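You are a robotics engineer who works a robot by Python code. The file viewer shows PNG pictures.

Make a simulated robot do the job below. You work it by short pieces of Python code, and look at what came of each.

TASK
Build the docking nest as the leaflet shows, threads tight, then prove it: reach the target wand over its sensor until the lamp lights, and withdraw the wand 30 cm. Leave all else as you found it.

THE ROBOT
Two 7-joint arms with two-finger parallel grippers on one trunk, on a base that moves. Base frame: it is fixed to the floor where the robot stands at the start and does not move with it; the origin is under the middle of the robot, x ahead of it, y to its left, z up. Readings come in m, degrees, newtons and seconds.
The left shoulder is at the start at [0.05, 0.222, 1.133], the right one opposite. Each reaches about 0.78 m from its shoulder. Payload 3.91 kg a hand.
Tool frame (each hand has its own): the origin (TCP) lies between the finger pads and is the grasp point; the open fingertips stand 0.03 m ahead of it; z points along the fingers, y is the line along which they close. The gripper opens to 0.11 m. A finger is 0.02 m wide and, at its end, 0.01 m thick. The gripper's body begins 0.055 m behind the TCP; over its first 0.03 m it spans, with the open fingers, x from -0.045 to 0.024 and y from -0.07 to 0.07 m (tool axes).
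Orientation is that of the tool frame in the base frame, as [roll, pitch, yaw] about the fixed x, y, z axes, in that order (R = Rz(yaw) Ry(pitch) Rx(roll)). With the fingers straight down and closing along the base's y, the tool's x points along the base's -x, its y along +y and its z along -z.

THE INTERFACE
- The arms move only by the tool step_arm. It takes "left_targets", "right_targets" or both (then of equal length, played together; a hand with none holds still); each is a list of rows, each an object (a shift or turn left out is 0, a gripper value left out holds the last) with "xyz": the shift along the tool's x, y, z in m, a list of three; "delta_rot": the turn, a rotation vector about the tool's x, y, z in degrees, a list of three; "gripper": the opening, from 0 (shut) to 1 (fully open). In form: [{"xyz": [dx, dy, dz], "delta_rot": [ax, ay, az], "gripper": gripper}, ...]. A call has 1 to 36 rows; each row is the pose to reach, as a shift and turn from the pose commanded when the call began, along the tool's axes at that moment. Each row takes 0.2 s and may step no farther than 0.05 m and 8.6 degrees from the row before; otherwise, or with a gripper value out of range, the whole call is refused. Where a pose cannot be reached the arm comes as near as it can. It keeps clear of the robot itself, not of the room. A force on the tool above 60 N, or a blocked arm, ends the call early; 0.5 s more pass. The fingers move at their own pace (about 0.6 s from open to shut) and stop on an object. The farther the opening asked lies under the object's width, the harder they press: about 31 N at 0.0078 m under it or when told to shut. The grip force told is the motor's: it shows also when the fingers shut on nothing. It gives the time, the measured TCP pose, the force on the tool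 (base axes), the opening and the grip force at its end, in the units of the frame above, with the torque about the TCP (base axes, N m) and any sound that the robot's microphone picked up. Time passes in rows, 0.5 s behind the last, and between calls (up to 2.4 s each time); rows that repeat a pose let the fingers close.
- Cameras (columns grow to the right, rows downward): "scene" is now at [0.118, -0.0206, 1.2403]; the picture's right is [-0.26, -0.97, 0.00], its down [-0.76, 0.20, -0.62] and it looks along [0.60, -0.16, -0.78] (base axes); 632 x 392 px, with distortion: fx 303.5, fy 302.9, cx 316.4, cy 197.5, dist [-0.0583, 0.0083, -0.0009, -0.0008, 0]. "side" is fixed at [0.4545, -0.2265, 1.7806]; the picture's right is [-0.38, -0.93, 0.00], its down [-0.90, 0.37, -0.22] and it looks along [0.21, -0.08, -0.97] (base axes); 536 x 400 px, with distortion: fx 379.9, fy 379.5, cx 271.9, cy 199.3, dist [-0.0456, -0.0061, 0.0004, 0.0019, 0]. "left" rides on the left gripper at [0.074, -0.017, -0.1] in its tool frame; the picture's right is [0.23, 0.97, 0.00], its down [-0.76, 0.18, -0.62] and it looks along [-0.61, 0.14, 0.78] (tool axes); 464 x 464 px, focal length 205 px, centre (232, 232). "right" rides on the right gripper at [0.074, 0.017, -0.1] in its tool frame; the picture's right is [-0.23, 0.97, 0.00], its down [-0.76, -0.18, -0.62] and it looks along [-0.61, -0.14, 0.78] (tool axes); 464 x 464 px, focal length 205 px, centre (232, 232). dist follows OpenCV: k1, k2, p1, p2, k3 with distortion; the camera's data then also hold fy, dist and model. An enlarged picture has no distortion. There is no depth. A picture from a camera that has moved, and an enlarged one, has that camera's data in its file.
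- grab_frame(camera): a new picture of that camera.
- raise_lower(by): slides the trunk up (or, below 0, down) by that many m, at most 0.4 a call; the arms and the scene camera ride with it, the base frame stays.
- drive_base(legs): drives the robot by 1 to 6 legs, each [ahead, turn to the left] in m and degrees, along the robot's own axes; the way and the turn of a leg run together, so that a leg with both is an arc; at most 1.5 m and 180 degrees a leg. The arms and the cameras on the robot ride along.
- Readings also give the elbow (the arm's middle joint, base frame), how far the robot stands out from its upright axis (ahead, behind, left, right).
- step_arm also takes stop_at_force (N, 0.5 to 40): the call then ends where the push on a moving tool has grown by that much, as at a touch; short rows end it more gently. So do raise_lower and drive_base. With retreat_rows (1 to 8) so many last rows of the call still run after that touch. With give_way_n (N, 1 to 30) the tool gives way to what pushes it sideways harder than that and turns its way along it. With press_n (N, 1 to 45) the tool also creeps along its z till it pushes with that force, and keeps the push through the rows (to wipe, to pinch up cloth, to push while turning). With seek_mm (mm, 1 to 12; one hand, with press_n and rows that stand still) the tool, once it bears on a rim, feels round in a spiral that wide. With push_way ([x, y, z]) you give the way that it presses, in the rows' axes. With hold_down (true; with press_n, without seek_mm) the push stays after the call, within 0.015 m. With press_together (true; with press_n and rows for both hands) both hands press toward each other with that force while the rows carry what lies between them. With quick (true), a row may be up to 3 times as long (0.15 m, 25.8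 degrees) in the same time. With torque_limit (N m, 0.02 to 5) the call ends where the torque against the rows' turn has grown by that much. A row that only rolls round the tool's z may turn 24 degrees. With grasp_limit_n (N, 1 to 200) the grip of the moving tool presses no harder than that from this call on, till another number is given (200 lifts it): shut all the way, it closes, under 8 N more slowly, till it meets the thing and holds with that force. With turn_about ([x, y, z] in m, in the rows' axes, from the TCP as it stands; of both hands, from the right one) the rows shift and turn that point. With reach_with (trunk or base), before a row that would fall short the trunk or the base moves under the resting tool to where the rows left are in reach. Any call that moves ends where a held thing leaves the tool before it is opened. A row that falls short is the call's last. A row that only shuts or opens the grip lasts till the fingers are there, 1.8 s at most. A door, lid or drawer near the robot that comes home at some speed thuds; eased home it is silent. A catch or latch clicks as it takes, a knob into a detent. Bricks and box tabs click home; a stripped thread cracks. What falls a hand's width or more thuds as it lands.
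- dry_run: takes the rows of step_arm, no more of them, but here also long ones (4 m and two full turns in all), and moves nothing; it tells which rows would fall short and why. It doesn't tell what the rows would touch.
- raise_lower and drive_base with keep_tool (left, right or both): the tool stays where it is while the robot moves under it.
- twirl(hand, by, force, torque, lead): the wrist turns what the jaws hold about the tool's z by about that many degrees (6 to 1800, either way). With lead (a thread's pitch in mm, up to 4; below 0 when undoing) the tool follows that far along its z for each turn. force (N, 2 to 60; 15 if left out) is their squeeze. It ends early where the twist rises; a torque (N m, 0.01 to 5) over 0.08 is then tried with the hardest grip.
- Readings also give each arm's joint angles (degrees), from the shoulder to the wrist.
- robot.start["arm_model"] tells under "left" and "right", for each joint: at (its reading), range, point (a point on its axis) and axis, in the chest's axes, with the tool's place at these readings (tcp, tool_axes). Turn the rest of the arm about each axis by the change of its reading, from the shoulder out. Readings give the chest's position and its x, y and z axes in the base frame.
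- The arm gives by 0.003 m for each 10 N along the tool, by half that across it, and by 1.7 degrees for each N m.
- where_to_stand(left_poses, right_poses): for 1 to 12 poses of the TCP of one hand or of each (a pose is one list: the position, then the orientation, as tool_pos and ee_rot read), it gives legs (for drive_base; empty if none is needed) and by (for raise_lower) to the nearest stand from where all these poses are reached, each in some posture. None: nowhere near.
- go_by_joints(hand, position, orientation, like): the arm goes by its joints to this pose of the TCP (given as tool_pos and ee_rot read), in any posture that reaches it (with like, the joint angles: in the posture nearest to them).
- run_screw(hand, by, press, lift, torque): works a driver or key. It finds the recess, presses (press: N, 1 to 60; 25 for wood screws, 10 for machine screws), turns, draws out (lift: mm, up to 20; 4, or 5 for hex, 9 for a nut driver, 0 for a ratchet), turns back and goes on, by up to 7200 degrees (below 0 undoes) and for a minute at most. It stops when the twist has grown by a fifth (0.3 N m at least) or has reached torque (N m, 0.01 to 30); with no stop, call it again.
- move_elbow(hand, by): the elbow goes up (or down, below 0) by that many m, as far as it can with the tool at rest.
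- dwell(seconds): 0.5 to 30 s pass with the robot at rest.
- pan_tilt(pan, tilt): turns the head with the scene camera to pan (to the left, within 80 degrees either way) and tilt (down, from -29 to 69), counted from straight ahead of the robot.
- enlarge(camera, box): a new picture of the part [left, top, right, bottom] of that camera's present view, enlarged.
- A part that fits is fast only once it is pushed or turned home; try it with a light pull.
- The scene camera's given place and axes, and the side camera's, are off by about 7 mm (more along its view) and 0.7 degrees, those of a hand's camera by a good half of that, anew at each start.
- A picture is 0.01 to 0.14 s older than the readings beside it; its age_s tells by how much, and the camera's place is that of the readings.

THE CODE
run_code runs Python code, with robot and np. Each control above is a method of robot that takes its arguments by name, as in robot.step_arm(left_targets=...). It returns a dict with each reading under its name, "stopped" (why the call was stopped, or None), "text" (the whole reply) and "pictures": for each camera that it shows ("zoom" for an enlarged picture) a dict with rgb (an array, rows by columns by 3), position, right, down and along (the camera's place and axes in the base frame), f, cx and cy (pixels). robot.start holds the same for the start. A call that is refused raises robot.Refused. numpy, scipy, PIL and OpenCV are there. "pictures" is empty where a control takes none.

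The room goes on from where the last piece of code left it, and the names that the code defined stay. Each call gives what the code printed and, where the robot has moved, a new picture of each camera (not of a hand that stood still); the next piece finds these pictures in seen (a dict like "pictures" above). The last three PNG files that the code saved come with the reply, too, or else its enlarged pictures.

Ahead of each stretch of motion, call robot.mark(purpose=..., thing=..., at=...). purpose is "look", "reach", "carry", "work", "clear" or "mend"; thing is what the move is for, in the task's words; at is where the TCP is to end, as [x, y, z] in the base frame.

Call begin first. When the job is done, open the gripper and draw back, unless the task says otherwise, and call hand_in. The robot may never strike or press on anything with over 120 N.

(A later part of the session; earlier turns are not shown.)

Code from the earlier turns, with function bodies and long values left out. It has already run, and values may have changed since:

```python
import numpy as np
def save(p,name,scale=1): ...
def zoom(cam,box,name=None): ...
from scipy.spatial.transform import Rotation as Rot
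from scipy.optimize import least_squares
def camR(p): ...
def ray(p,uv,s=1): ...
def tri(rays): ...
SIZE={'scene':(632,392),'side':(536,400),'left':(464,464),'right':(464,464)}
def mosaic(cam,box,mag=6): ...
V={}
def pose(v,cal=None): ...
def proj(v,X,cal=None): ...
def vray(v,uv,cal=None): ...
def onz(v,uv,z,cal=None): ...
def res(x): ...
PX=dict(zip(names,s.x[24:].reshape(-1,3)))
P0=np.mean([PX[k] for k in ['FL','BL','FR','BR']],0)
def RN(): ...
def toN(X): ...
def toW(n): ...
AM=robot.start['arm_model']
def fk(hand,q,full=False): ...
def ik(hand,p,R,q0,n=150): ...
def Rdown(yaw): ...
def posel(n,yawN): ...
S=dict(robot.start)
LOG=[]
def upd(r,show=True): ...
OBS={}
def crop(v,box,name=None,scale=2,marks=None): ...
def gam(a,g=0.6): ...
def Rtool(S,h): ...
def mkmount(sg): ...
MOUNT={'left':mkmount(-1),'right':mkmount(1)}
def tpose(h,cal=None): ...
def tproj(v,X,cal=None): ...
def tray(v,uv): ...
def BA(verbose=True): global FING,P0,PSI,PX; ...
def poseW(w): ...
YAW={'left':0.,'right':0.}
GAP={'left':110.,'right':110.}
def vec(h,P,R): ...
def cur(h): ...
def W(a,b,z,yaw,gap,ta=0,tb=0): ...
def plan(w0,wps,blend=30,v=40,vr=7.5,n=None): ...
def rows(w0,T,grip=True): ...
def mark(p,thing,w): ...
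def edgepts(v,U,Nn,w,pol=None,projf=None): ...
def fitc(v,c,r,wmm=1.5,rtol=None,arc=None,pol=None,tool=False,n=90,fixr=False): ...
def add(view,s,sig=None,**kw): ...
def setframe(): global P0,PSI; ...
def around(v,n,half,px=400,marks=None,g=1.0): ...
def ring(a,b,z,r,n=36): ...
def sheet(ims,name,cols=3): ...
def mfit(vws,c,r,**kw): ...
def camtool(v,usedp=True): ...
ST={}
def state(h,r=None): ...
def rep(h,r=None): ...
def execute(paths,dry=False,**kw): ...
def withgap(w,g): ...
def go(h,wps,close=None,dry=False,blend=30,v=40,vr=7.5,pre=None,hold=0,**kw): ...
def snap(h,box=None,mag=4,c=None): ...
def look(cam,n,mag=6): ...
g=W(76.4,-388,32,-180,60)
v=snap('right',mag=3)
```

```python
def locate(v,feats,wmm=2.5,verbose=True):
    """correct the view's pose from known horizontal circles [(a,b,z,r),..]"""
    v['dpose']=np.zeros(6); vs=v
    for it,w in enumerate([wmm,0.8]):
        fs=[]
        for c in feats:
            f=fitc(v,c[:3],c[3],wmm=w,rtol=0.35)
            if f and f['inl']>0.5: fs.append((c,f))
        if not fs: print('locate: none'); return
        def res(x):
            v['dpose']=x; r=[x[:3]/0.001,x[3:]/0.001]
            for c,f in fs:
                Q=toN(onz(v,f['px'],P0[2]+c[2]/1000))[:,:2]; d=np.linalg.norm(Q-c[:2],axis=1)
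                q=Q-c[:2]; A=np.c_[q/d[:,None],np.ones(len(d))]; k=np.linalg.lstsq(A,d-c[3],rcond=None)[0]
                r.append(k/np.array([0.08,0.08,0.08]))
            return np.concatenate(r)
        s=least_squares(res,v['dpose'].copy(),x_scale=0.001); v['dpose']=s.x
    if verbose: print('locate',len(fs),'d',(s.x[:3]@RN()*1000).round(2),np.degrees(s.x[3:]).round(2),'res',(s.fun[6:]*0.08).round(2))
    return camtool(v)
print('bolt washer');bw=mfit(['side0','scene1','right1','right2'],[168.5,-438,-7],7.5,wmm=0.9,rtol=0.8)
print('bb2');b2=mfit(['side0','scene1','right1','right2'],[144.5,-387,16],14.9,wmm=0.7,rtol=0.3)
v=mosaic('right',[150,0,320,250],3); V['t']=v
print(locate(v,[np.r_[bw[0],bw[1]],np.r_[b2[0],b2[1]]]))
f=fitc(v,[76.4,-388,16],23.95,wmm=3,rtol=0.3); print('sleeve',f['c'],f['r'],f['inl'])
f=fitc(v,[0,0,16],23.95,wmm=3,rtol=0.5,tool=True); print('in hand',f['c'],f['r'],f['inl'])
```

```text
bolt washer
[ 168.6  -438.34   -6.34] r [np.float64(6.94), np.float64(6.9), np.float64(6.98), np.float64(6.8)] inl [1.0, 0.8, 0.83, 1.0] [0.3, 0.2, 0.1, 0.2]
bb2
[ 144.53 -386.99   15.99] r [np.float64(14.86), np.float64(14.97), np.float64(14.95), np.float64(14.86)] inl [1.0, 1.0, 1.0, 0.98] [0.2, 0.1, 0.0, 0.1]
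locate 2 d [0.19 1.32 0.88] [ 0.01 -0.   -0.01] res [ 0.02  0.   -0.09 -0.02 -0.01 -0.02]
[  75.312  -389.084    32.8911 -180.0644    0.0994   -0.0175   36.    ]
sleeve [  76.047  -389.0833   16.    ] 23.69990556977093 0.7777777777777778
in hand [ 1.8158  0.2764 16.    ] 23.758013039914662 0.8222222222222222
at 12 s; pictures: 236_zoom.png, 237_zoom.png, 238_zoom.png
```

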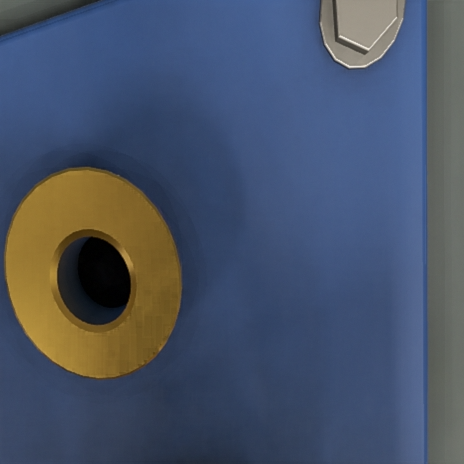

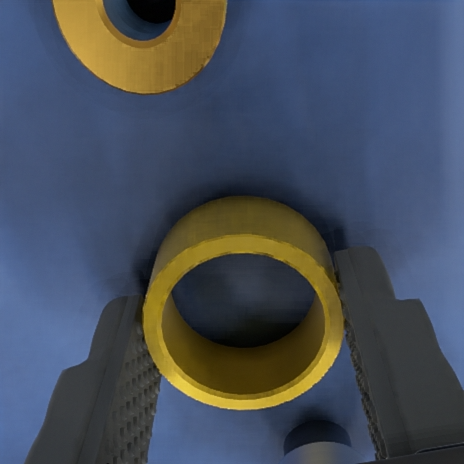

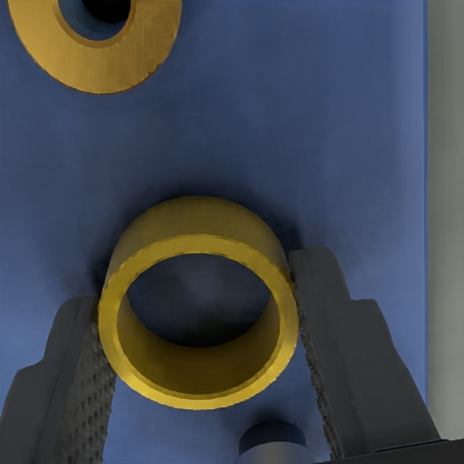

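```python
PSIG={'scene':[.0007]*3+[.001]*3,'left':[.0007]*3+[.0009]*3,'right':[.0007]*3+[.0009]*3}
V['right3']=V['t']; 
for n,c in [('bb2',b2),('bwR',bw)]:
    for vw in ['side0','scene1','right1','right2','right3']:
        f=fitc(V[vw],c[0],c[1],wmm=0.7,rtol=0.3)
        if f and f['inl']>0.5: OBS[(vw,n)]=(*f['uv'],0.6)
for vw in ['side0','scene0','scene1','left0']:
    f=fitc(V[vw],[-4.95,0,29.7],18.9,wmm=0.7,rtol=0.3); OBS[(vw,'sockT')]=(*f['uv'],0.5)
for vw in ['side0','scene0','scene1','right0','right1']:
    f=fitc(V[vw],[-59.9,-399.6,17.9],18,wmm=0.7,rtol=0.3); OBS[(vw,'obT')]=(*f['uv'],0.5)
for vw in ['side0','scene0','scene1','right1','right2']:
    f=fitc(V[vw],[76.44,-387.97,16.03],23.95,wmm=0.7,rtol=0.3); OBS[(vw,'yelT')]=(*f['uv'],0.5)
nm=BA(); setframe()
print({n:toN(PX[n]).round(2) for n in ['hL','hM','sockT','obT','yelT','bb1','bb2','b1h1','sBh1']})
ENV={}
def cyl(n,a,b,r,z): ENV[n]=('c',a,b,r,z)
def box(n,a,b,la,lb,yaw,z): ENV[n]=('b',a,b,la/2,lb/2,yaw,z)
box('plate',0,0,170,340,0,0); box('trayR',35,-332,290,235,0,-8); box('trayL',70,346,360,265,0,-8); box('table',200,0,700,1300,0,-16)
box('lamp',-70,42,26,62,0,17); cyl('bulb',-70,42,10,32); cyl('sock',-5,0,19,30)
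for s_,sg in (('L',1),('R',-1)):
    cyl('stud'+s_,0,108*sg,4,81); cyl('dow'+s_,0,72*sg,4,61); cyl('peg'+s_,-58,140*sg,4,13); cyl('pbB'+s_,20,158*sg,7,5); cyl('pbF'+s_,-20,158*sg,7,5)
cyl('sens',14.8,-399.5,15,46); cyl('ob',-60,-399.6,18,18); cyl('bb1',-39.7,-281.5,15,16); cyl('bb2',144.5,-387,15,16); cyl('nut',134.8,-277.2,25,6)
cyl('cup1',-60,-259.7,14.5,8); cyl('cup2',-60,-324.6,14.5,8); cyl('cap1',65,-245.7,12,14); cyl('cap2',68.6,-290,12,14)
for n,b in (('pin1',-259.6),('pin2',-324.6)): cyl(n,10,b,12,30); cyl(n+'m',10,b,8,45); cyl(n+'t',10,b,4,60)
box('blk1',-68.4,396.4,38,72,0,37); box('blk2',-60.4,275.1,38,72,-11.7,37); box('r1',139,439,72,38,-1.4,6); box('r1h',108,440,10,38,-1.4,30); box('r2',113.4,274.2,72,38,32,6); box('r2h',87,258,10,38,32,30)
box('sA',8,284,38,72,0,10); box('sB',140.6,355,38,72,3,-5); cyl('w1',-10.7,366.6,12,-5.5); cyl('w2',194.7,384.4,12,3.5); box('ped2',194,384,32,14,0,1); box('ped1',194,444,32,14,0,1); cyl('k1',199,314.8,17,15); cyl('k2',195,257.9,17,15)
def boxpts(x,y,z,d=4):
    g=np.stack(np.meshgrid(*[np.linspace(a,b,max(2,int(abs(b-a)/d)+1)) for a,b in (x,y,z)],indexing='ij'),-1).reshape(-1,3)
    m=np.zeros(len(g),bool)
    for j,(a,b) in enumerate((x,y,z)): m|=np.isclose(g[:,j],a)|np.isclose(g[:,j],b)
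    return g[m]
def handpts(h,gap):
    sg=1 if h=='right' else -1; P={}
    P['finger']=np.vstack([boxpts((-10,10),(s*gap/2,s*(gap/2+10.5)),(8,30),3) for s in(1,-1)]+[boxpts((-12,12),(s*gap/2,s*(gap/2+19)),(-55,8)) for s in(1,-1)])
    P['body']=boxpts((-45,24),(-76,76),(-90,-55),6); P['cam']=boxpts((55,105),(sg*17-22,sg*17+22),(-130,-85),8)
    return P
def clear(h,T,held=None,skip=(),top=4):
    T=np.atleast_2d(T)
    if len(T)>1: T=np.array([np.interp(np.linspace(0,len(T)-1,4*len(T)),np.arange(len(T)),T[:,j]) for j in range(7)]).T
    best={}
    for w in T:
        R=RN().T@poseW(w)[1]; P=handpts(h,w[6])
        if held is not None: P['held']=held
        for k,p in P.items():
            Q=p@R.T+w[:3]
            for n,e in ENV.items():
                if n in skip: continue
                if e[0]=='c': d=np.hypot(Q[:,0]-e[1],Q[:,1]-e[2])-e[3]
                else:
                    c,s=np.cos(np.radians(e[5])),np.sin(np.radians(e[5])); x=Q[:,0]-e[1]; y=Q[:,1]-e[2]; dx=np.abs(c*x+s*y)-e[3]; dy=np.abs(-s*x+c*y)-e[4]
                    d=np.where((dx>0)&(dy>0),np.hypot(dx,dy),np.maximum(dx,dy))
                dz=Q[:,2]-e[-1]; dd=np.where((d>0)&(dz>0),np.hypot(d,dz),np.maximum(d,dz)).min()
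                if dd<best.get((k,n),1e9): best[(k,n)]=dd
    print('clear:',[(k,round(float(d),1)) for k,d in sorted(best.items(),key=lambda x:x[1])[:top]])
def heldcyl(r,z0,z1): return np.vstack([ring(0,0,z,rr,24) for z in (z0,(z0+z1)/2,z1) for rr in (r,r/2)])
ST['right']=camtool(V['right3']); print(ST['right'])
f=fitc(V['right3'],[1,0,16.9],23.95,wmm=1.5,rtol=0.5,tool=True); print('in hand',f['c'],f['r'],f['inl'])
wps=[W(76,-389,110,-180,36),W(45,-100,145,-180,36),W(-6,0,125,-180,36),W(-6,0,77,-180,36)]
T=plan(ST['right'],wps,blend=45); clear('right',withgap(T[0],47)[None]); clear('right',np.array([withgap(w,47) for w in T[1:]]),heldcyl(24,17,41),skip=('trayR',),top=6)
go('right',wps,blend=45,dry=True)
```

```text
scene [-5.35  4.39  1.  ] [ 0.219  0.394 -0.988] sd [0.74 0.84 0.78] [0.07 0.06 0.06]
side [ 2.27 -4.22 -7.46] [-0.712 -0.331  0.762] sd [1.15 1.39 0.88] [0.09 0.06 0.05]
left [1.72 1.38 5.46] [-0.51   0.03  -0.671] sd [0.31 0.37 0.59] [0.08 0.06 0.05]
right [-0.2   4.05 -6.39] [0.01  0.171 0.073] sd [0.33 0.43 0.59] [0.09 0.06 0.05]
left0 12 rms 0.39 [] [-0.38 -0.37  0.16] [ 0.02 -0.01 -0.01]
left1 21 rms 0.29 [] [-0.41  0.46 -0.06] [-0.01  0.02  0.02]
left2 10 rms 0.33 [] [ 0.4  -0.5  -0.83] [ 0.01 -0.02 -0.01]
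right0 14 rms 0.42 [] [-0.26  0.59  0.07] [ 0.04 -0.01  0.03]
right1 27 rms 0.4 [] [-0.4  -0.21 -0.09] [-0.01  0.02 -0.03]
right2 15 rms 0.26 [] [ 0.26 -0.66  0.34] [ 0.   -0.01 -0.01]
right3 2 rms 0.31 [] [0.76 0.55 0.31] [ 0.01 -0.01 -0.01]
sL 3 rms 0.15 [] [0. 0. 0.] [0. 0. 0.]
sL1 10 rms 0.09 [] [0. 0. 0.] [0. 0. 0.]
sL2 7 rms 0.08 [] [0. 0. 0.] [0. 0. 0.]
sP 18 rms 0.1 [] [0. 0. 0.] [0. 0. 0.]
sR 16 rms 0.18 [] [0. 0. 0.] [0. 0. 0.]
scene0 16 rms 0.21 [] [ 0.4  -0.03 -0.  ] [-0.01  0.   -0.  ]
scene1 55 rms 0.36 [] [-0.39  0.23 -0.05] [-0.01  0.    0.01]
side0 23 rms 0.48 [] [0. 0. 0.] [0. 0. 0.]
P0 [ 0.604  -0.2214  0.8649] +- [0.37 0.35 0.69] -22.870566203822502 fing [ 0.05  0.59  0.27 -0.15  0.1   0.27 -0.01 -0.04]
{'hL': array([ 58.  , 139.95,  -0.01]), 'hM': array([59.96, -0.04,  0.03]), 'sockT': array([-4.95,  0.05, 29.75]), 'obT': array([ -59.97, -399.81,   18.01]), 'yelT': array([  76.48, -388.25,   16.02]), 'bb1': array([ -39.8 , -281.64,   16.04]), 'bb2': array([ 144.69, -387.35,   15.77]), 'b1h1': array([-68.48, 414.51,  37.05]), 'sBh1': array([139.77, 373.1 ,  -5.02])}
[  75.7181 -389.5407   33.0412 -180.0426    0.099    -0.0243   36.    ]
in hand [ 1.3215  0.1251 16.9   ] 23.846577901524835 0.8666666666666667
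clear: [(('finger', 'trayR'), 21.8), (('finger', 'table'), 29.8), (('finger', 'sens'), 35.8), (('body', 'pin2t'), 42.4)]
clear: [(('held', 'sock'), 6.0), (('finger', 'sock'), 17.6), (('held', 'studR'), 22.7), (('held', 'sens'), 23.1), (('finger', 'dowL'), 26.8), (('finger', 'dowR'), 26.8)]
15 rows
right hand would fall short: row 11, 12, 13, 14, 15 (row 11: joint 1, 2 at its end (1 is at the shoulder); short by 0.018 m and 0.0 degrees; another posture of the arm reaches the last pose; with reach_with the robot looks for a place from which the rows are in reach)
at 12 s; pictures: scene, side
```

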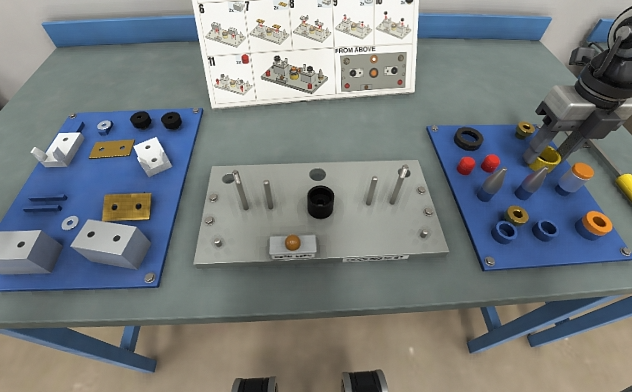

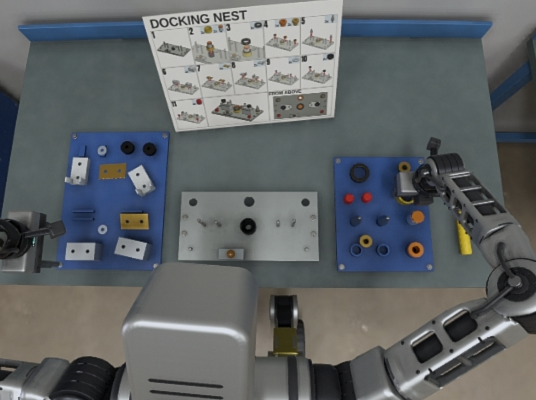

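```python
def tochest(w,dz=0):
    p,R=poseW(w); C=np.array(S['chest axes']).T; return C.T@(p-np.array(S['chest position'])-[0,0,dz]),C.T@R
def fromchest(h,q,dz=0):
    p,R,pts,axs=fk(h,q,True); C=np.array(S['chest axes']).T; f=lambda p:toN(p@C.T+np.array(S['chest position'])+[0,0,dz]); return f(p),RN().T@C@R,f(pts)
def sols(h,w,dz=0,n=40,seed=0):
    rng=np.random.default_rng(seed); rg=np.array(AM[h]['range']); p,R=tochest(w,dz); out=[]
    for i in range(n):
        q,e=ik(h,p,R,rng.uniform(rg[:,0],rg[:,1]),80)
        if e==0: out.append(q)
    return np.array(out)
for dz in (0,0.1):
  for nme,w in [('sock',W(-6,0,60,-180,0)),('sockhi',W(-6,0,160,-180,0)),('hL',W(58,140,40,-180,0)),('ob',W(-60,-400,40,-180,0)),('yel',W(76,-388,40,-180,0))]:
    Q=sols('right',w,dz,30); Q=Q[(Q[:,5]>0)] if len(Q) else Q
    print(dz,nme)
    for q in sorted(Q.tolist())[::max(1,len(Q)//5)]: print('    ',np.round(q),fromchest('right',q,dz)[2][3].round(0))
```

```text
0 sock
     [  65.   17.  -67.  110. -109.  111.   84.] [ -51. -268.  152.]
0 sockhi
     [ 83.  17. -66. 108. -90. 113.  90.] [ -28. -266.  240.]
0 hL
     [  63.  -14.  -60.   69. -131.  110.   68.] [ -60. -110.  145.]
     [ 115.  -20. -133.   69.  -43.   58.   65.] [-61. -83. 370.]
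0 ob
     [-37.  78.  36. 120. -99.  93.  22.] [-334. -491.  218.]
     [  7. 108. -27. 120. -83.  65.  23.] [-309. -484.  351.]
     [  9. 106. -28. 120. -84.  66.  23.] [-311. -486.  344.]
     [ 22. 102. -37. 120. -88.  72.  24.] [-319. -491.  318.]
     [136.   7. 139. 120.  48.  31. -79.] [-104. -246.  470.]
0 yel
     [-59. 116.  41.  91. -77.  69.  19.] [-186. -459.  328.]
     [-59. 116.  40.  91. -76.  69.  19.] [-186. -458.  329.]
     [-51. 122.  26.  91. -68.  62.  17.] [-176. -444.  359.]
     [-49. 124.  23.  91. -66.  60.  16.] [-174. -440.  366.]
     [  41.   59.  -28.   91. -113.  106.   16.] [-197. -447.  158.]
     [ 63. -13.  62.  91. 118. 110. -66.] [ -52. -145.  142.]
0.1 sock
     [  41.   13.  -58.  105. -136.  113.   69.] [-117. -248.  152.]
0.1 sockhi
     [  65.   17.  -67.  110. -109.  111.   84.] [ -51. -268.  252.]
0.1 hL
     [  46.  -17.  -53.   62. -152.  103.   57.] [-106.  -93.  184.]
     [  94.  -18. -128.   62.  -66.   59.   72.] [-38. -92. 373.]
0.1 ob
     [ -52.   89.   24.  113. -102.   65.   26.] [-302. -495.  356.]
     [ -44.   89.   16.  113. -102.   65.   26.] [-302. -495.  355.]
     [-28.  97.  -5. 113. -98.  57.  27.] [-283. -493.  389.]
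     [ -26.   80.    5.  113. -108.   75.   23.] [-322. -490.  312.]
     [ 42. -17.  70. 113. 133. 108. -81.] [-120. -128.  155.]
     [ 112.    4.  140.  113.   85.   36. -105.] [ -36. -231.  463.]
0.1 yel
     [  27.   49.  -19.   85. -128.   99.    9.] [-209. -417.  197.]
     [  35.   58.  -37.   85. -116.   90.   14.] [-207. -442.  238.]
     [ 40.  -4.  46.  85. 148. 110. -48.] [-115. -188.  148.]
     [103.  -3. 137.  85.  67.  47. -68.] [ -24. -196.  421.]
at 12 s; pictures: none, as the robot has not moved
```

```python
def swivel(h,w,q0,dz=0,step=4,n=60):
    p,R=tochest(w,dz); q,e=ik(h,p,R,q0); out=[q]; rg=np.array(AM[h]['range'])
    for sg in (1,-1):
        qq=q.copy(); prev=None
        for i in range(n):
            pp,RR,pts,axs=fk(h,qq,True); J=np.vstack([np.cross(axs,pp-pts).T,axs.T]); nv=np.linalg.svd(J)[2][-1]
            nv=nv*sg*np.sign(nv[0]) if prev is None else nv*np.sign(nv@prev); prev=nv
            q2=qq+step*nv
            if ((q2<rg[:,0]+2)|(q2>rg[:,1]-2)).any(): break
            qq,e=ik(h,p,R,q2)
            if e>0: break
            out=out+[qq] if sg>0 else [qq]+out
    return np.array(out)
qn=S['right_joint angles']
def track(h,T,q):
    for w in T: q,e=ik(h,*tochest(w),q)
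    return q,e
for zs,ze in ((150,170),):
    w1=W(76,-389,zs,-180,36); qa,e=track('right',plan(ST['right'],[w1]),qn); print(qa.round(0),e)
    w2=W(-6,0,ze,-180,36); Q=swivel('right',w2,[83,17,-66,108,-90,112,90])
    for q in Q[::4]:
        path=[fromchest('right',qa+(q-qa)*t) for t in np.linspace(0,1,21)]; Pp=np.array([p[0] for p in path]); tilt=max(np.degrees(np.arccos(-p[1][2,2])) for p in path)
        u=(w2-w1)[:3]; u/=np.linalg.norm(u); dev=np.linalg.norm(np.cross(Pp-w1[:3],u),axis=1).max()
        print(q.round(0),'elbow',path[-1][2][3].round(0),'dev',dev.round(0),'min',Pp.min(0).round(0),'max',Pp.max(0).round(0),'tilt',round(tilt))
```

```text
[-30. 134.   9.  90. -49.  67.   7.] 0.0
[ 85.  17. -67. 107. -88. 112.  90.] elbow [ -27. -267.  251.] dev 126.0 min [ -18. -448.   48.] max [ 76.  -0. 170.] tilt 37
[ 93.  20. -76. 107. -82. 104.  89.] elbow [ -31. -279.  289.] dev 116.0 min [ -11. -450.   57.] max [ 76.  -0. 170.] tilt 38
[102.  21. -85. 107. -77.  96.  87.] elbow [ -38. -285.  328.] dev 106.0 min [  -6. -451.   65.] max [ 76.  -0. 170.] tilt 41
[110.  21. -94. 107. -71.  88.  85.] elbow [ -49. -285.  365.] dev 98.0 min [  -6. -452.   71.] max [ 76.  -0. 170.] tilt 44
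[ 119.   20. -103.  107.  -65.   80.   82.] elbow [ -63. -280.  401.] dev 91.0 min [  -6. -452.   76.] max [ 76.  -0. 170.] tilt 47
[ 127.   18. -112.  107.  -58.   73.   78.] elbow [ -80. -269.  434.] dev 86.0 min [  -6. -452.   81.] max [ 76.   6. 170.] tilt 51
[ 134.   14. -120.  107.  -51.   66.   73.] elbow [ -99. -253.  464.] dev 80.0 min [ -10. -452.   85.] max [ 76.  16. 173.] tilt 55
[ 141.   10. -127.  107.  -42.   61.   67.] elbow [-120. -232.  489.] dev 76.0 min [ -16. -451.   89.] max [ 76.  28. 179.] tilt 60
[ 146.    5. -134.  107.  -33.   56.   60.] elbow [-140. -209.  508.] dev 72.0 min [ -25. -448.   92.] max [ 76.  44. 186.] tilt 65
[ 151.   -0. -139.  107.  -23.   52.   52.] elbow [-160. -183.  521.] dev 69.0 min [ -36. -445.   94.] max [ 76.  59. 194.] tilt 70
[ 155.   -5. -144.  107.  -13.   50.   43.] elbow [-179. -157.  529.] dev 67.0 min [ -51. -441.   98.] max [ 76.  74. 203.] tilt 74
at 12 s; pictures: none, as the robot has not moved
```

```python
for zs,ze in ((190,150),(220,150),(220,130),(200,170)):
    w1=W(76,-389,zs,-180,36); qa,e=track('right',plan(ST['right'],[w1]),qn); print(zs,ze,qa.round(0),e)
    w2=W(-6,0,ze,-180,36); Q=swivel('right',w2,[83,17,-66,108,-90,112,90])
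    for q in Q[4:20:4]:
        path=[fromchest('right',qa+(q-qa)*t) for t in np.linspace(0,1,21)]; Pp=np.array([p[0] for p in path]); tilt=max(np.degrees(np.arccos(-p[1][2,2])) for p in path)
        print('   ',q.round(0),'elbow',path[-1][2][3].round(0),'min z at',Pp[Pp[:,2].argmin()].round(0),'tilt',round(tilt))
q=np.array([102,21,-85,107,-77,96,87.]); w=W(-6,0,150,-180,36)
for nme,t in [('sens',(15,-400,55)),('sock',(-5,0,70)),('nut',(135,-277,27)),('sock',(-5,0,60)),('ob',(-60,-400,40)),('hM',(60,0,35)),('bb1',(-40,-282,38)),('hL',(58,140,35)),('bb2',(144,-387,38)),('hR',(58,-140,35)),('pin',(10,-260,50)),('hL',(58,140,50)),('wand',(-10,-520,25))]:
    w2=W(*t,-180,0); T=plan(w,[W(w[0],w[1],140,-180,0),W(t[0],t[1],140,-180,0),w2],v=15); q,e=track('right',T,q); w=w2; print(nme,q.round(0),round(e,4),fromchest('right',q)[2][3].round(0))
```

```text
190 150 [-26. 136.  10.  87. -47.  73.   6.] 0.0
    [ 90.  20. -76. 108. -85. 103.  89.] elbow [ -30. -280.  273.] min z at [  11. -290.   57.] tilt 37
    [ 99.  21. -85. 108. -80.  95.  88.] elbow [ -36. -286.  312.] min z at [  14. -319.   66.] tilt 39
    [107.  21. -94. 108. -74.  87.  86.] elbow [ -44. -286.  350.] min z at [  26. -307.   73.] tilt 42
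    [ 116.   20. -103.  108.  -68.   79.   84.] elbow [ -56. -280.  387.] min z at [  38. -292.   80.] tilt 45
220 150 [-24. 137.  11.  85. -45.  77.   5.] 0.0
    [ 90.  20. -76. 108. -85. 103.  89.] elbow [ -30. -280.  273.] min z at [  11. -299.   64.] tilt 36
    [ 99.  21. -85. 108. -80.  95.  88.] elbow [ -36. -286.  312.] min z at [  23. -288.   74.] tilt 39
    [107.  21. -94. 108. -74.  87.  86.] elbow [ -44. -286.  350.] min z at [  26. -317.   82.] tilt 42
    [ 116.   20. -103.  108.  -68.   79.   84.] elbow [ -56. -280.  387.] min z at [  38. -302.   89.] tilt 45
220 130 [-24. 137.  11.  85. -45.  77.   5.] 0.0
    [ 86.  20. -76. 109. -89. 104.  89.] elbow [ -31. -280.  252.] min z at [  12. -264.   49.] tilt 35
    [ 94.  21. -85. 109. -84.  95.  89.] elbow [ -33. -286.  292.] min z at [  17. -292.   58.] tilt 37
    [103.  21. -94. 109. -78.  87.  87.] elbow [ -39. -287.  331.] min z at [  29. -278.   67.] tilt 40
    [ 111.   20. -103.  109.  -72.   79.   85.] elbow [ -49. -281.  368.] min z at [  32. -305.   75.] tilt 43
200 170 [-26. 136.  10.  87. -46.  74.   5.] 0.0
    [ 93.  20. -76. 107. -82. 104.  89.] elbow [ -31. -279.  289.] min z at [  17. -291.   73.] tilt 38
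    [102.  21. -85. 107. -77.  96.  87.] elbow [ -38. -285.  328.] min z at [  19. -320.   82.] tilt 40
    [110.  21. -94. 107. -71.  88.  85.] elbow [ -49. -285.  365.] min z at [  31. -309.   89.] tilt 43
    [ 119.   20. -103.  107.  -65.   80.   82.] elbow [ -63. -280.  401.] min z at [  31. -337.   96.] tilt 47
sens [ 89.  83. -93. 105. -91.  86.  22.] 0.0 [-259. -490.  266.]
sock [ 92.  21. -94. 110. -89.  87.  88.] 0.0 [ -33. -287.  276.]
nut [ 86.  51. -93.  84. -92.  83.  33.] 0.0 [-115. -417.  252.]
sock [ 91.  21. -94. 110. -91.  86.  89.] 0.0 [ -32. -287.  271.]
ob [ 89.  96. -97. 120. -94.  83.  23.] 0.0 [-330. -495.  266.]
hM [ 88.  19. -95.  94. -93.  84.  76.] 0.0 [ -29. -273.  254.]
bb1 [ 86.  79. -95. 128. -96.  84.  49.] 0.0 [-242. -486.  261.]
hL [ 88.  -8. -96.  69. -90.  84.  77.] 0.0 [ -26. -135.  255.]
bb2 [ 87.  57. -93.  71. -90.  84.  14.] 0.0 [-139. -436.  256.]
hR [ 87.  44. -95. 107. -94.  84.  64.] 0.0 [ -88. -388.  255.]
pin [ 88.  69. -94. 118. -93.  86.  50.] 0.0 [-190. -467.  263.]
hL [ 90.  -8. -95.  69. -88.  85.  77.] 0.0 [ -25. -135.  265.]
wand [ 88.  89. -98.  88. -90.  80.  -1.] 0.0 [-293. -495.  264.]
at 12 s; pictures: none, as the robot has not moved
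```

```python
mark('carry','yellow sleeve',W(-6,0,41,0,0))
r=go('right',[W(76,-389,215,-180,36)])
p,R=poseW(W(-6,0,185,-180,36))
try:
    r=robot.go_by_joints(hand='right',position=[float(x) for x in p],orientation=[float(x) for x in Rot.from_matrix(R).as_euler('xyz',degrees=True)],like=[105,21,-88,107,-73,96,87]); upd(r,False); state('right'); rep('right',r)
except robot.Refused as e: print('refused',e)
```

```text
right t 13.4 [  74.78 -390.07  213.7  -179.94   -0.35    0.06] read- [2.  1.4 1.7] F [ 0.1 -1.  -1. ] M [ 0.01 -0.01  0.01] gap 0.0467 31.0 q [-25.7, 134.4, 14.4, 84.9, -48.7, 78.4, 6.6]
refused it found no way there; nothing moved
at 13 s; pictures: scene, right, side
```

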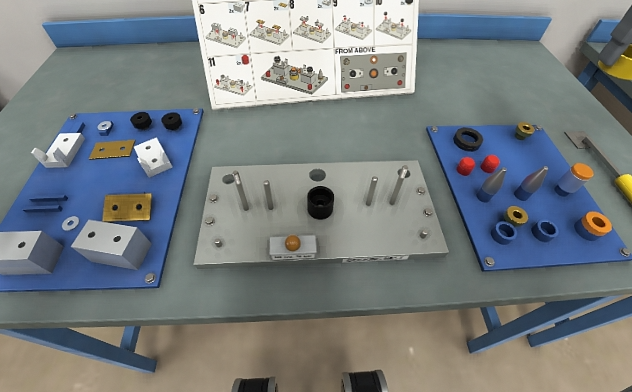

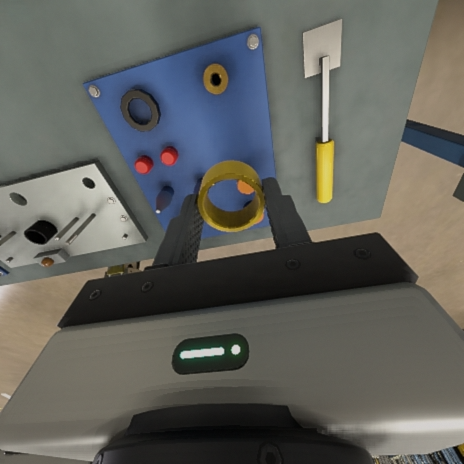

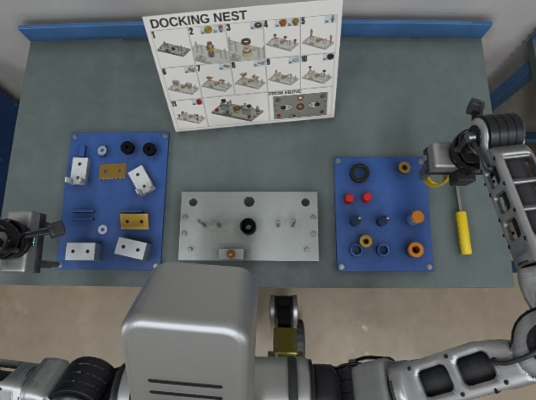

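```python
qa=np.array(S['right_joint angles']); w1=ST['right']; out=[]
for a,b in [(-6,0),(-6,-100),(0,-200),(-40,-280),(-40,-350),(30,-300),(-60,-400)]:
  for ze in (150,180,215,250):
    w2=W(a,b,ze,-180,36); q0,e=track('right',plan(W(-6,0,170,-180,0),[w2],v=20),[102,21,-85,107,-77,96,87.])
    if e>0: continue
    Q=swivel('right',w2,q0,step=6,n=40)
    for q in Q[::2]:
        if q[1]>90: continue
        path=[fromchest('right',qa+(q-qa)*t) for t in np.linspace(0,1,13)]; Pp=np.array([p[0] for p in path]); tilt=max(np.degrees(np.arccos(-p[1][2,2])) for p in path)
        u=(w2-w1)[:3]; u/=np.linalg.norm(u); dev=np.linalg.norm(np.cross(Pp-w1[:3],u),axis=1).max()
        sink=min(ze,w1[2])-Pp[:,2].min()
        if sink<44 and dev<180: out.append((round(tilt),(a,b,ze),q.round(0),round(sink),round(dev),path[-1][2][3].round(0)))
best={}
for o in sorted(out,key=lambda o:o[0]): best.setdefault(o[1],o)
for k,o in best.items(): print(o)
```

```text
code33:10: RuntimeWarning: invalid value encountered in arccos
  path=[fromchest('right',qa+(q-qa)*t) for t in np.linspace(0,1,13)]; Pp=np.array([p[0] for p in path]); tilt=max(np.degrees(np.arccos(-p[1][2,2])) for p in path)
(6, (-40, -350, 150), array([ 41.,  83., -23., 121., -85., 109.,  35.]), 2, 80, array([-274., -492.,  246.]))
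(8, (-40, -350, 180), array([ 61.,  83., -37., 119., -81., 112.,  36.]), 9, 92, array([-265., -491.,  257.]))
(12, (-40, -280, 150), array([ 60.,  72., -40., 127., -84., 112.,  52.]), 14, 111, array([-220., -477.,  229.]))
(12, (30, -300, 150), array([ 69.,  65., -50., 110., -91., 112.,  41.]), 29, 144, array([-183., -461.,  231.]))
(14, (-40, -280, 180), array([ 78.,  74., -54., 125., -78., 112.,  52.]), 24, 118, array([-218., -478.,  259.]))
(15, (-40, -350, 215), array([107.,  83., -81., 116., -76., 113.,  36.]), 35, 124, array([-264., -490.,  288.]))
(15, (30, -300, 180), array([ 83.,  66., -61., 108., -86., 112.,  42.]), 42, 144, array([-182., -463.,  260.]))
(18, (-40, -280, 215), array([ 97.,  73., -69., 122., -72., 113.,  52.]), 39, 125, array([-216., -477.,  288.]))
(19, (0, -200, 150), array([ 74.,  54., -56., 120., -87., 113.,  64.]), 43, 140, array([-134., -429.,  227.]))
(23, (-40, -280, 250), array([117.,  72., -84., 118., -67., 113.,  51.]), 26, 131, array([-218., -474.,  320.]))
(23, (-40, -350, 250), array([ 142.,   79., -112.,  112.,  -70.,  113.,   35.]), 35, 143, array([-265., -486.,  321.]))
(50, (-6, -100, 150), array([ 142.,   27., -136.,  118.,  -52.,   60.,   62.]), 44, 113, array([-139., -318.,  474.]))
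(60, (-6, 0, 150), array([ 140.,    8., -130.,  108.,  -43.,   56.,   67.]), 40, 102, array([-116., -223.,  487.]))
at 13 s; pictures: none, as the robot has not moved
```

```python
w2=W(-10,-285,160,-180,36); q,e=ik('right',*tochest(w2),[74,69,-54,120,-84,108,48.]); print(q.round(0),e)
path=[fromchest('right',qa+(q-qa)*t) for t in np.linspace(0,1,13)]; print(np.array([p[0] for p in path]).round(0).T)
p,R=poseW(w2)
try:
    r=robot.go_by_joints(hand='right',position=[float(x) for x in p],orientation=[float(x) for x in Rot.from_matrix(R).as_euler('xyz',degrees=True)],like=[float(x) for x in q]); upd(r,False); state('right'); rep('right',r)
    wps=[W(-6,0,150,-180,36),W(-6,0,78,-180,36)]
    w0=ST['right']; T=plan(w0,wps,blend=45); clear('right',np.array([withgap(w,47) for w in T]),heldcyl(24,17,41))
    d=robot.dry_run(right_targets=rows(w0,T))['text']; print(d)
    if 'every row' in d: r=go('right',wps,blend=45)
except robot.Refused as e: print('refused',e)
```

```text
[ 74.  71. -55. 119. -84. 110.  48.] 0.0
[[  77.   44.   14.  -12.  -31.  -43.  -49.  -48.  -43.  -36.  -27.  -18.  -10.]
 [-390. -422. -443. -454. -456. -449. -434. -414. -391. -364. -337. -310. -285.]
 [ 215.  219.  215.  204.  189.  172.  157.  145.  137.  135.  138.  147.  160.]]
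right t 17.3 [ -11.37 -284.98  158.71 -180.18   -0.07   -0.08] read- [2.3 0.3 2.2] F [-0.3  0.3  0.5] M [-0.04  0.02 -0.02] gap 0.0467 31.4 q [72.2, 70.2, -52.4, 119.4, -84.9, 111.1, 48.4]
clear: [(('held', 'sock'), 7.0), (('finger', 'sock'), 18.6), (('finger', 'dowL'), 27.1), (('finger', 'dowR'), 27.1)]
every row is in reach
right t 19.8 [  -6.21   -0.46   78.49 -179.66    0.14    0.01] read- [ 0.7 -0.5  1.2] F [-0.8  0.1 -0.6] M [ 0.01 -0.02  0.  ] gap 0.0467 30.8 q [86.1, 21.5, -85.8, 109.9, -92.3, 93.8, 88.0]
at 20 s; pictures: scene, right, side
```

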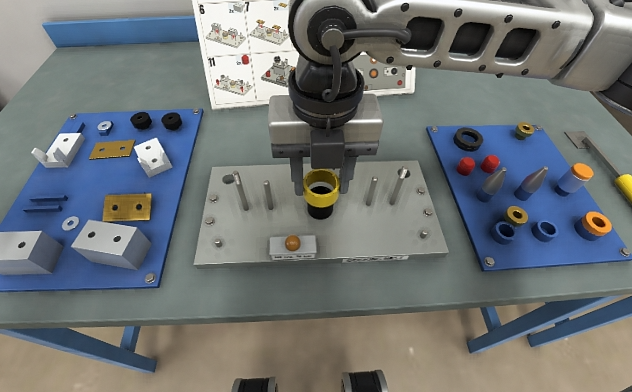

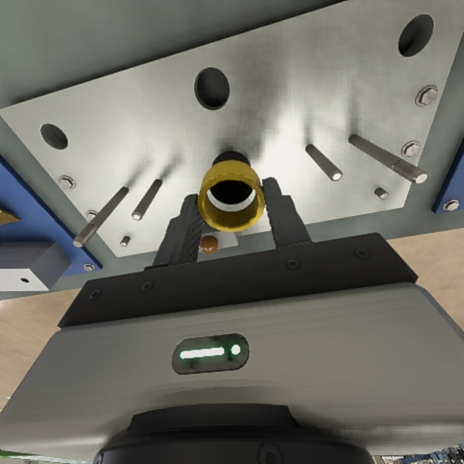

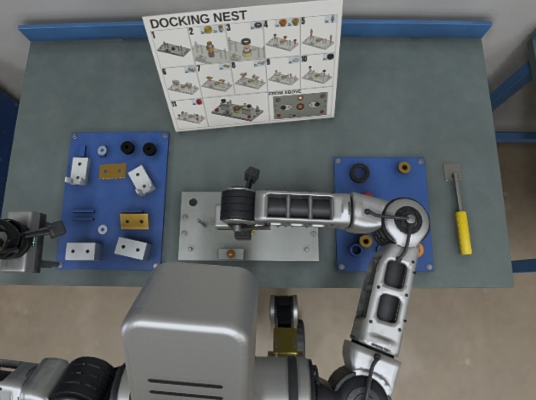

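```python
HOLES={'hL':[58,139.95,0,10.3],'hM':[59.96,0,0,13.3],'hR':[58,-139.95,0,10.3]}
v=mosaic('right',[30,0,450,260],3); V['right4']=v
ST['right']=locate(v,[np.array(x) for x in HOLES.values()]); print(ST['right'])
c0=ST['right'][:3]+[1,0,-17]
f=fitc(v,c0,23.95,wmm=1.5,rtol=0.4); print('hand',f['c'],f['r'],f['inl'])
V['sc']=look('scene',c0); print(V['sc']['position'],V['scene1']['position'])
f=fitc(V['sc'],c0,23.95,wmm=1.5,rtol=0.4); print('scene',f['c'],f['r'],f['inl'])
f=fitc(V['sc'],[-4.85,0,0.3],18.95,wmm=1.0,rtol=0.3); print('scene socket base',f['c'],f['r'],f['inl'])
c,rr=mfit(['right4','sc'],c0,23.95,wmm=1.0,rtol=0.4)
mk=np.vstack([ring(*c,24),ring(c[0],c[1],c[2]-24,24),ring(-4.95,0,30,19),ring(-4.95,0,0,19)])
sheet([around(V[k],c-[0,0,25],50,600,mk,0.7) for k in ['right4','sc']],'a.png',2)
```

```text
locate 3 d [0.29 0.35 0.39] [-0.03  0.01 -0.04] res [-0.01  0.01  0.06 -0.02 -0.03  0.08  0.02  0.02  0.03]
[  -5.9036   -0.1062   78.87   -179.698     0.1054    0.0096   36.    ]
hand [-4.8655 -0.122  61.87  ] 23.78478237583842 0.8666666666666667
[ 0.3816 -0.1056  1.2371] [ 0.3816 -0.1056  1.2367]
scene [-4.7228  0.1281 61.87  ] 23.791538411338088 0.8888888888888888
scene socket base [-3.8455 -0.0242  0.3   ] 19.10277196970654 0.2777777777777778
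[-4.8   0.   61.94] r [np.float64(23.77), np.float64(23.79)] inl [0.84, 0.9] [0.1, 0.1]
at 20 s; pictures: a.png
```

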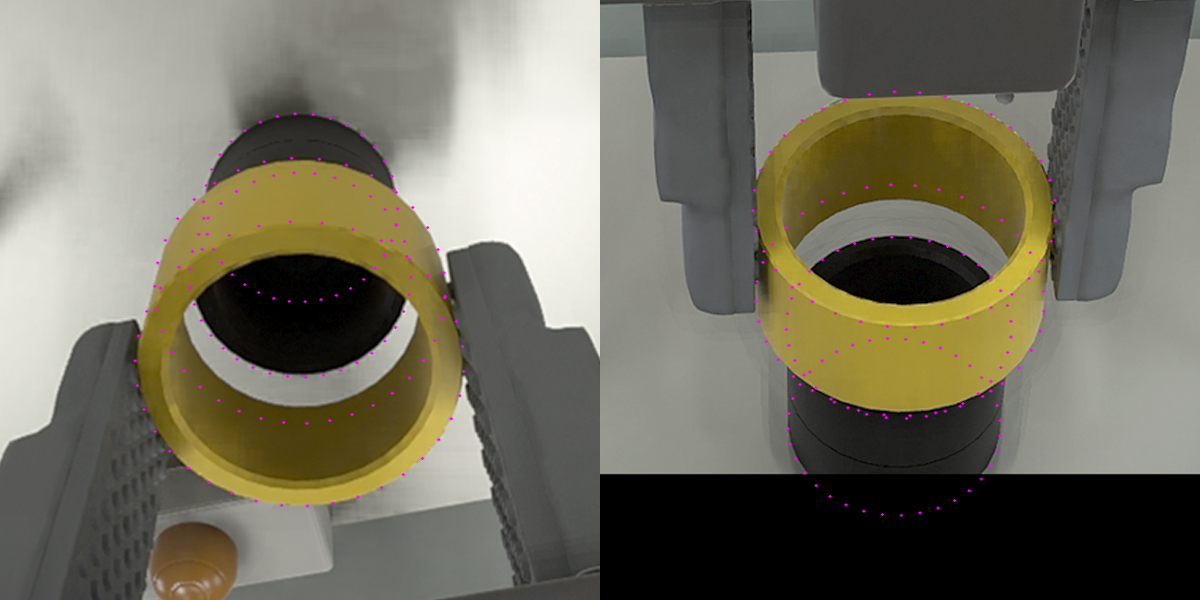

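```python
def down(h,d,force=6,dxy=(0,0),dyaw=0,first=0.0,step=5,**kw):
    """shift sideways in the first row(s), then go down d mm, ending at a touch"""
    w0=ST[h].copy(); w=w0+[dxy[0],dxy[1],-first,dyaw,0,0,0]; n=max(1,int(np.ceil((d-first)/step)))
    T=([w] if (first>0 or np.hypot(*dxy)>0.3 or abs(dyaw)>0.2) else [])+[w-[0,0,(d-first)*(i+1)/n,0,0,0,0] for i in range(n)]
    r=robot.step_arm(**{h+'_targets':rows(w0,T,grip=False)},stop_at_force=force,**kw); upd(r,False); YAW[h]=w[3]; state(h,r); rep(h,r); return r
r=down('right',40,6,(-0.15,0.05))
```

```text
right t 21.8 [  -6.59   -0.84   40.25 -179.57    0.18    0.05] read- [1.4 1.7 1. ] F [-1.2 -0.4  3.6] M [0.04 0.04 0.01] gap 0.0467 30.9 q [82.3, 21.6, -89.1, 109.3, -97.3, 90.5, 87.4]
at 22 s; pictures: scene, right, side
```

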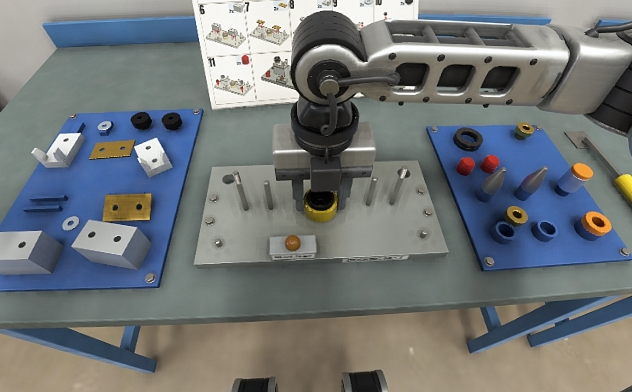

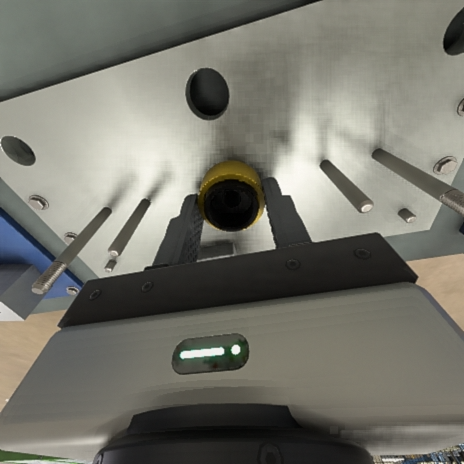

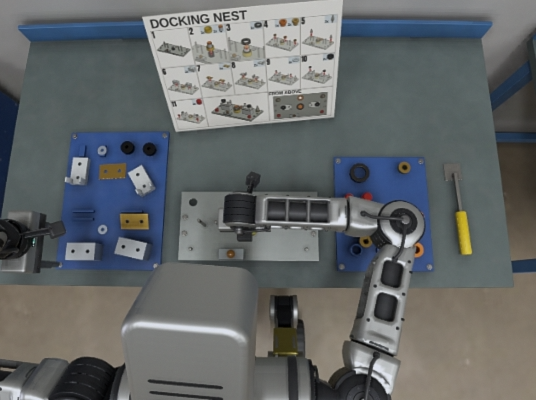

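```python
def handview(h,pts,mag=3,margin=18):
    p=dict(robot.grab_frame(camera=h)['pictures'][h]); p['cam']=h; P,R=pose(p); X=toW(np.array(pts,float)); X=X[(X-P)@R[:,2]>0.02]; U=proj(p,X); U=U[(U>0).all(1)&(U[:,0]<464)&(U[:,1]<330)]
    lo=np.clip(U.min(0)-margin,0,464); hi=np.clip(U.max(0)+margin,0,464)
    return mosaic(h,[lo[0],lo[1],hi[0],hi[1]],mag)
def fix(h,feats,extra=(),mag=3,name=None):
    feats=[np.array(f,float) for f in feats]
    v=handview(h,np.vstack([ring(*f,8) for f in feats]+[np.atleast_2d(e) for e in extra]),mag,8); w=locate(v,feats)
    if w is not None: ST[h]=w
    print('  true',ST[h][:6].round(2)); V[name or 'h']=v; return v
def scn(n,feats=None,mag=6):
    v=look('scene',n,mag)
    if np.allclose(v['position'],V['scene1']['position'],atol=8e-4):
        v['position']=V['scene1']['position']; v['dpose']=V['scene1']['dpose']
    else: print('scene camera moved',v['position'])
    return v
fix('right',[HOLES['hM'],HOLES['hL']])
cyl('yel',-5,0,24,24)
w=ST['right']; SENS=(14.8,-399.65)
wps=[W(w[0],w[1],135,-180,58),W(*SENS,135,-180,46),W(*SENS,84,-180,46)]
clear('right',plan(withgap(w,58),wps,blend=45),skip=('yel',))
mark('clear','yellow sleeve',wps[0]); mark('reach','sensor',W(*SENS,56,0,0))
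r=go('right',wps,pre=58,blend=45)
FE={'bb2':[144.69,-387.35,15.8,14.87],'bwR':[168.75,-438.6,-6.4,6.9],'sens':[14.83,-399.65,45.75,14.4],'ob':[-59.97,-399.81,18,18]}
v=fix('right',[FE['bb2'],FE['sens']]); 
```

```text
locate 2 d [1.08 0.6  0.44] [ 0.01 -0.01 -0.06] res [ 0.04  0.01  0.05 -0.05 -0.01  0.07]
  true [  -5.48   -0.15   40.68 -179.63    0.19    0.04]
clear: [(('finger', 'sock'), 9.9), (('finger', 'sens'), 11.2), (('finger', 'dowR'), 19.9), (('finger', 'dowL'), 20.2)]
right t 26.1 [  12.39 -401.34   82.32 -179.99   -0.17   -0.05] read- [1.4 1.  1.1] F [-0.3 -0.7 -0.9] M [ 0.01 -0.04  0.  ] gap 0.0463 0.0 q [78.1, 82.7, -76.0, 104.8, -90.9, 92.6, 22.0]
locate 1 d [0.1  1.03 0.8 ] [ 0.01 -0.   -0.  ] res [-0.   -0.01 -0.05]
  true [  12.48 -400.28   83.13 -180.     -0.16   -0.05]
at 26 s; pictures: scene, right, side, 265_zoom.png, 266_zoom.png, 270_zoom.png
```

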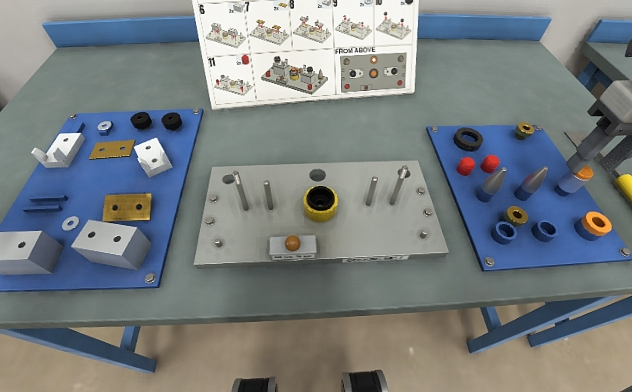

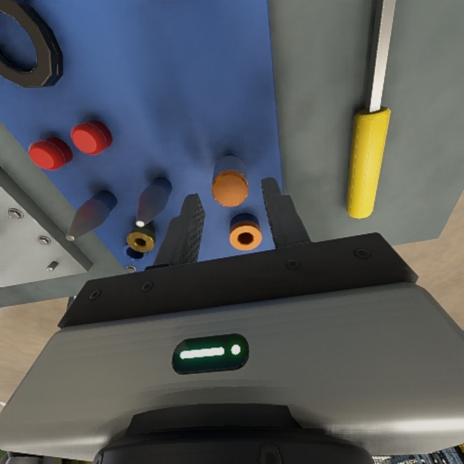

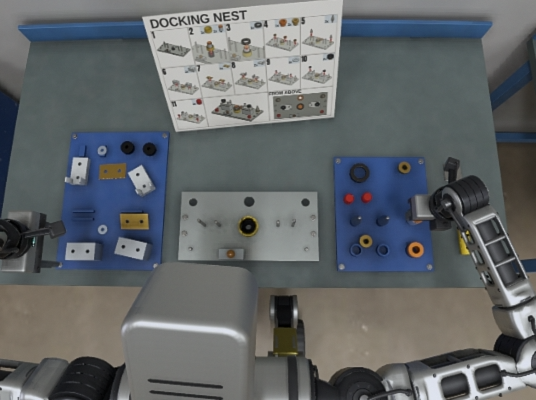

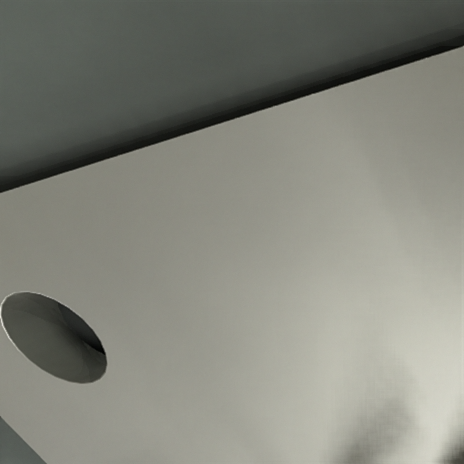

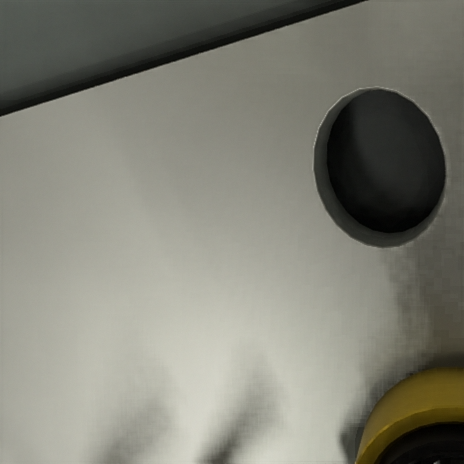

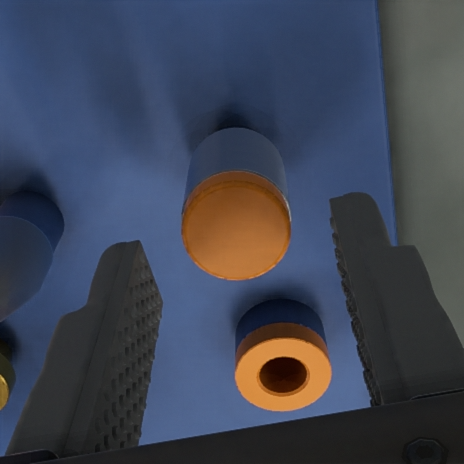

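```python
ST['right']=locate(v,[np.array(FE['sens']),np.array(FE['ob'])]); print(ST['right'])
g=W(14.83,-399.65,56,-180,42)
r=go('right',[g+[0,0,18,0,0,0,0],g],close=18,v=15,blend=5)
v=fix('right',[FE['sens']],extra=[[-60,-400,18]]); save(v,'a.png',1)
f=fitc(v,[0,0,10.3],14.4,wmm=1.5,rtol=0.4,tool=True); print('in hand',f['c'],f['r'],f['inl'])
```

```text
locate 2 d [0.05 1.08 0.76] [-0.02 -0.02  0.06] res [ 0.06 -0.1  -0.06 -0.06  0.09 -0.16]
[  12.476  -400.3525   83.0357 -179.9343   -0.177    -0.078    46.    ]
right t 27.8 [  14.58 -399.19   56.57 -179.96   -0.21    0.  ] read- [0.6 0.8 0.2] F [-1.1 -1.5  0.3] M [-0.07 -0.01  0.02] gap 0.0289 31.2 q [75.1, 82.2, -77.6, 104.6, -92.7, 88.3, 22.3]
   >> None {'left_mean force': [0.28, -0.22, -0.39], 'right_mean force': [-0.18, 0.1, 0.62]}
locate 1 d [-0.37 -0.25  0.07] [-0.  0.  0.] res [0.   0.   0.01]
  true [  14.21 -399.44   56.65 -179.96   -0.21    0.  ]
in hand [ 1.2568  0.2287 10.3   ] 14.326782264148857 0.8777777777777778
at 28 s; pictures: scene, right, side, a.png
```

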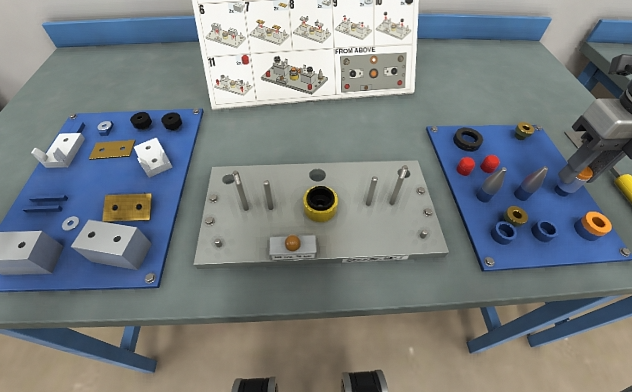

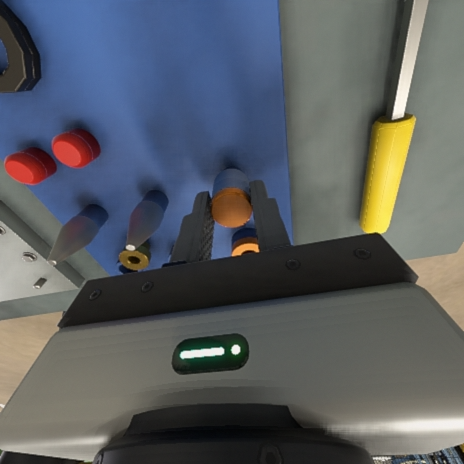

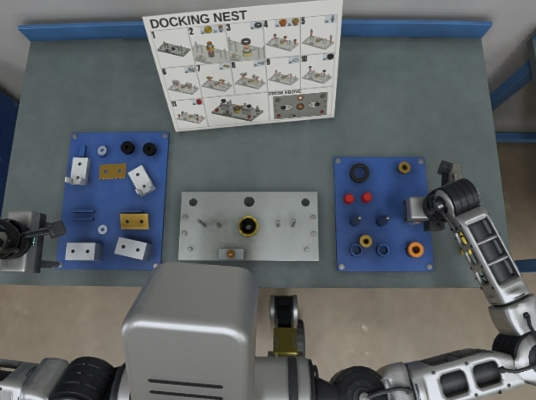

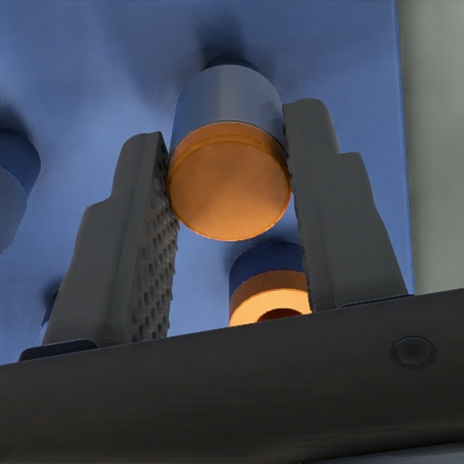

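```python
ENV.pop('sens'); cyl('sensH',14.8,-399.6,11,5)
w=ST['right']; wps=[W(w[0],w[1],150,-180,18),W(25,-110,165,-180,18),W(-5.7,0,150,-180,18),W(-5.7,0,90,-180,18)]
T=plan(w,wps,blend=45); clear('right',np.array([withgap(x,29) for x in T]),np.vstack([heldcyl(15,11,52),heldcyl(6,52,64)]),skip=('sensH','trayR'))
mark('carry','sensor',W(-5.7,0,64,0,0))
r=go('right',wps,blend=45)
v=fix('right',HOLES.values(),extra=[[-30,0,80]])
c0=ST['right'][:3]+[0.7,0,-10.9]; V['sc']=scn(c0-[0,0,22])
c,rr=mfit(['h','sc'],c0,14.4,wmm=1.0,rtol=0.4)
mk=np.vstack([ring(*c,14.4),ring(c[0],c[1],c[2]-41,15),ring(-4.95,0,30,19)])
sheet([around(V[k],c-[0,0,25],45,600,mk,0.7) for k in ['h','sc']],'a.png',2)
```

```text
clear: [(('held', 'sock'), -4.0), (('held', 'yel'), 2.0), (('held', 'table'), 19.2), (('held', 'studR'), 20.4)]
right t 31.4 [  -3.47    1.81   90.77 -180.48    0.41   -0.15] read- [1.4 0.  0.5] F [ 0.1  0.1 -1.4] M [-0.03  0.01  0.  ] gap 0.0291 31.6 q [89.8, 21.3, -87.3, 109.1, -89.3, 92.2, 88.4]
locate 3 d [ 0.78  0.2  -0.17] [-0.04  0.01  0.02] res [ 0.01  0.02  0.05 -0.01 -0.05  0.06 -0.    0.03  0.04]
  true [  -2.68    1.91   90.58 -180.47    0.37   -0.16]
[-2.33  2.15 79.  ] r [np.float64(14.4), np.float64(14.47)] inl [0.94, 0.98] [0.1, 0.1]
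at 31 s; pictures: scene, right, side, a.png
```

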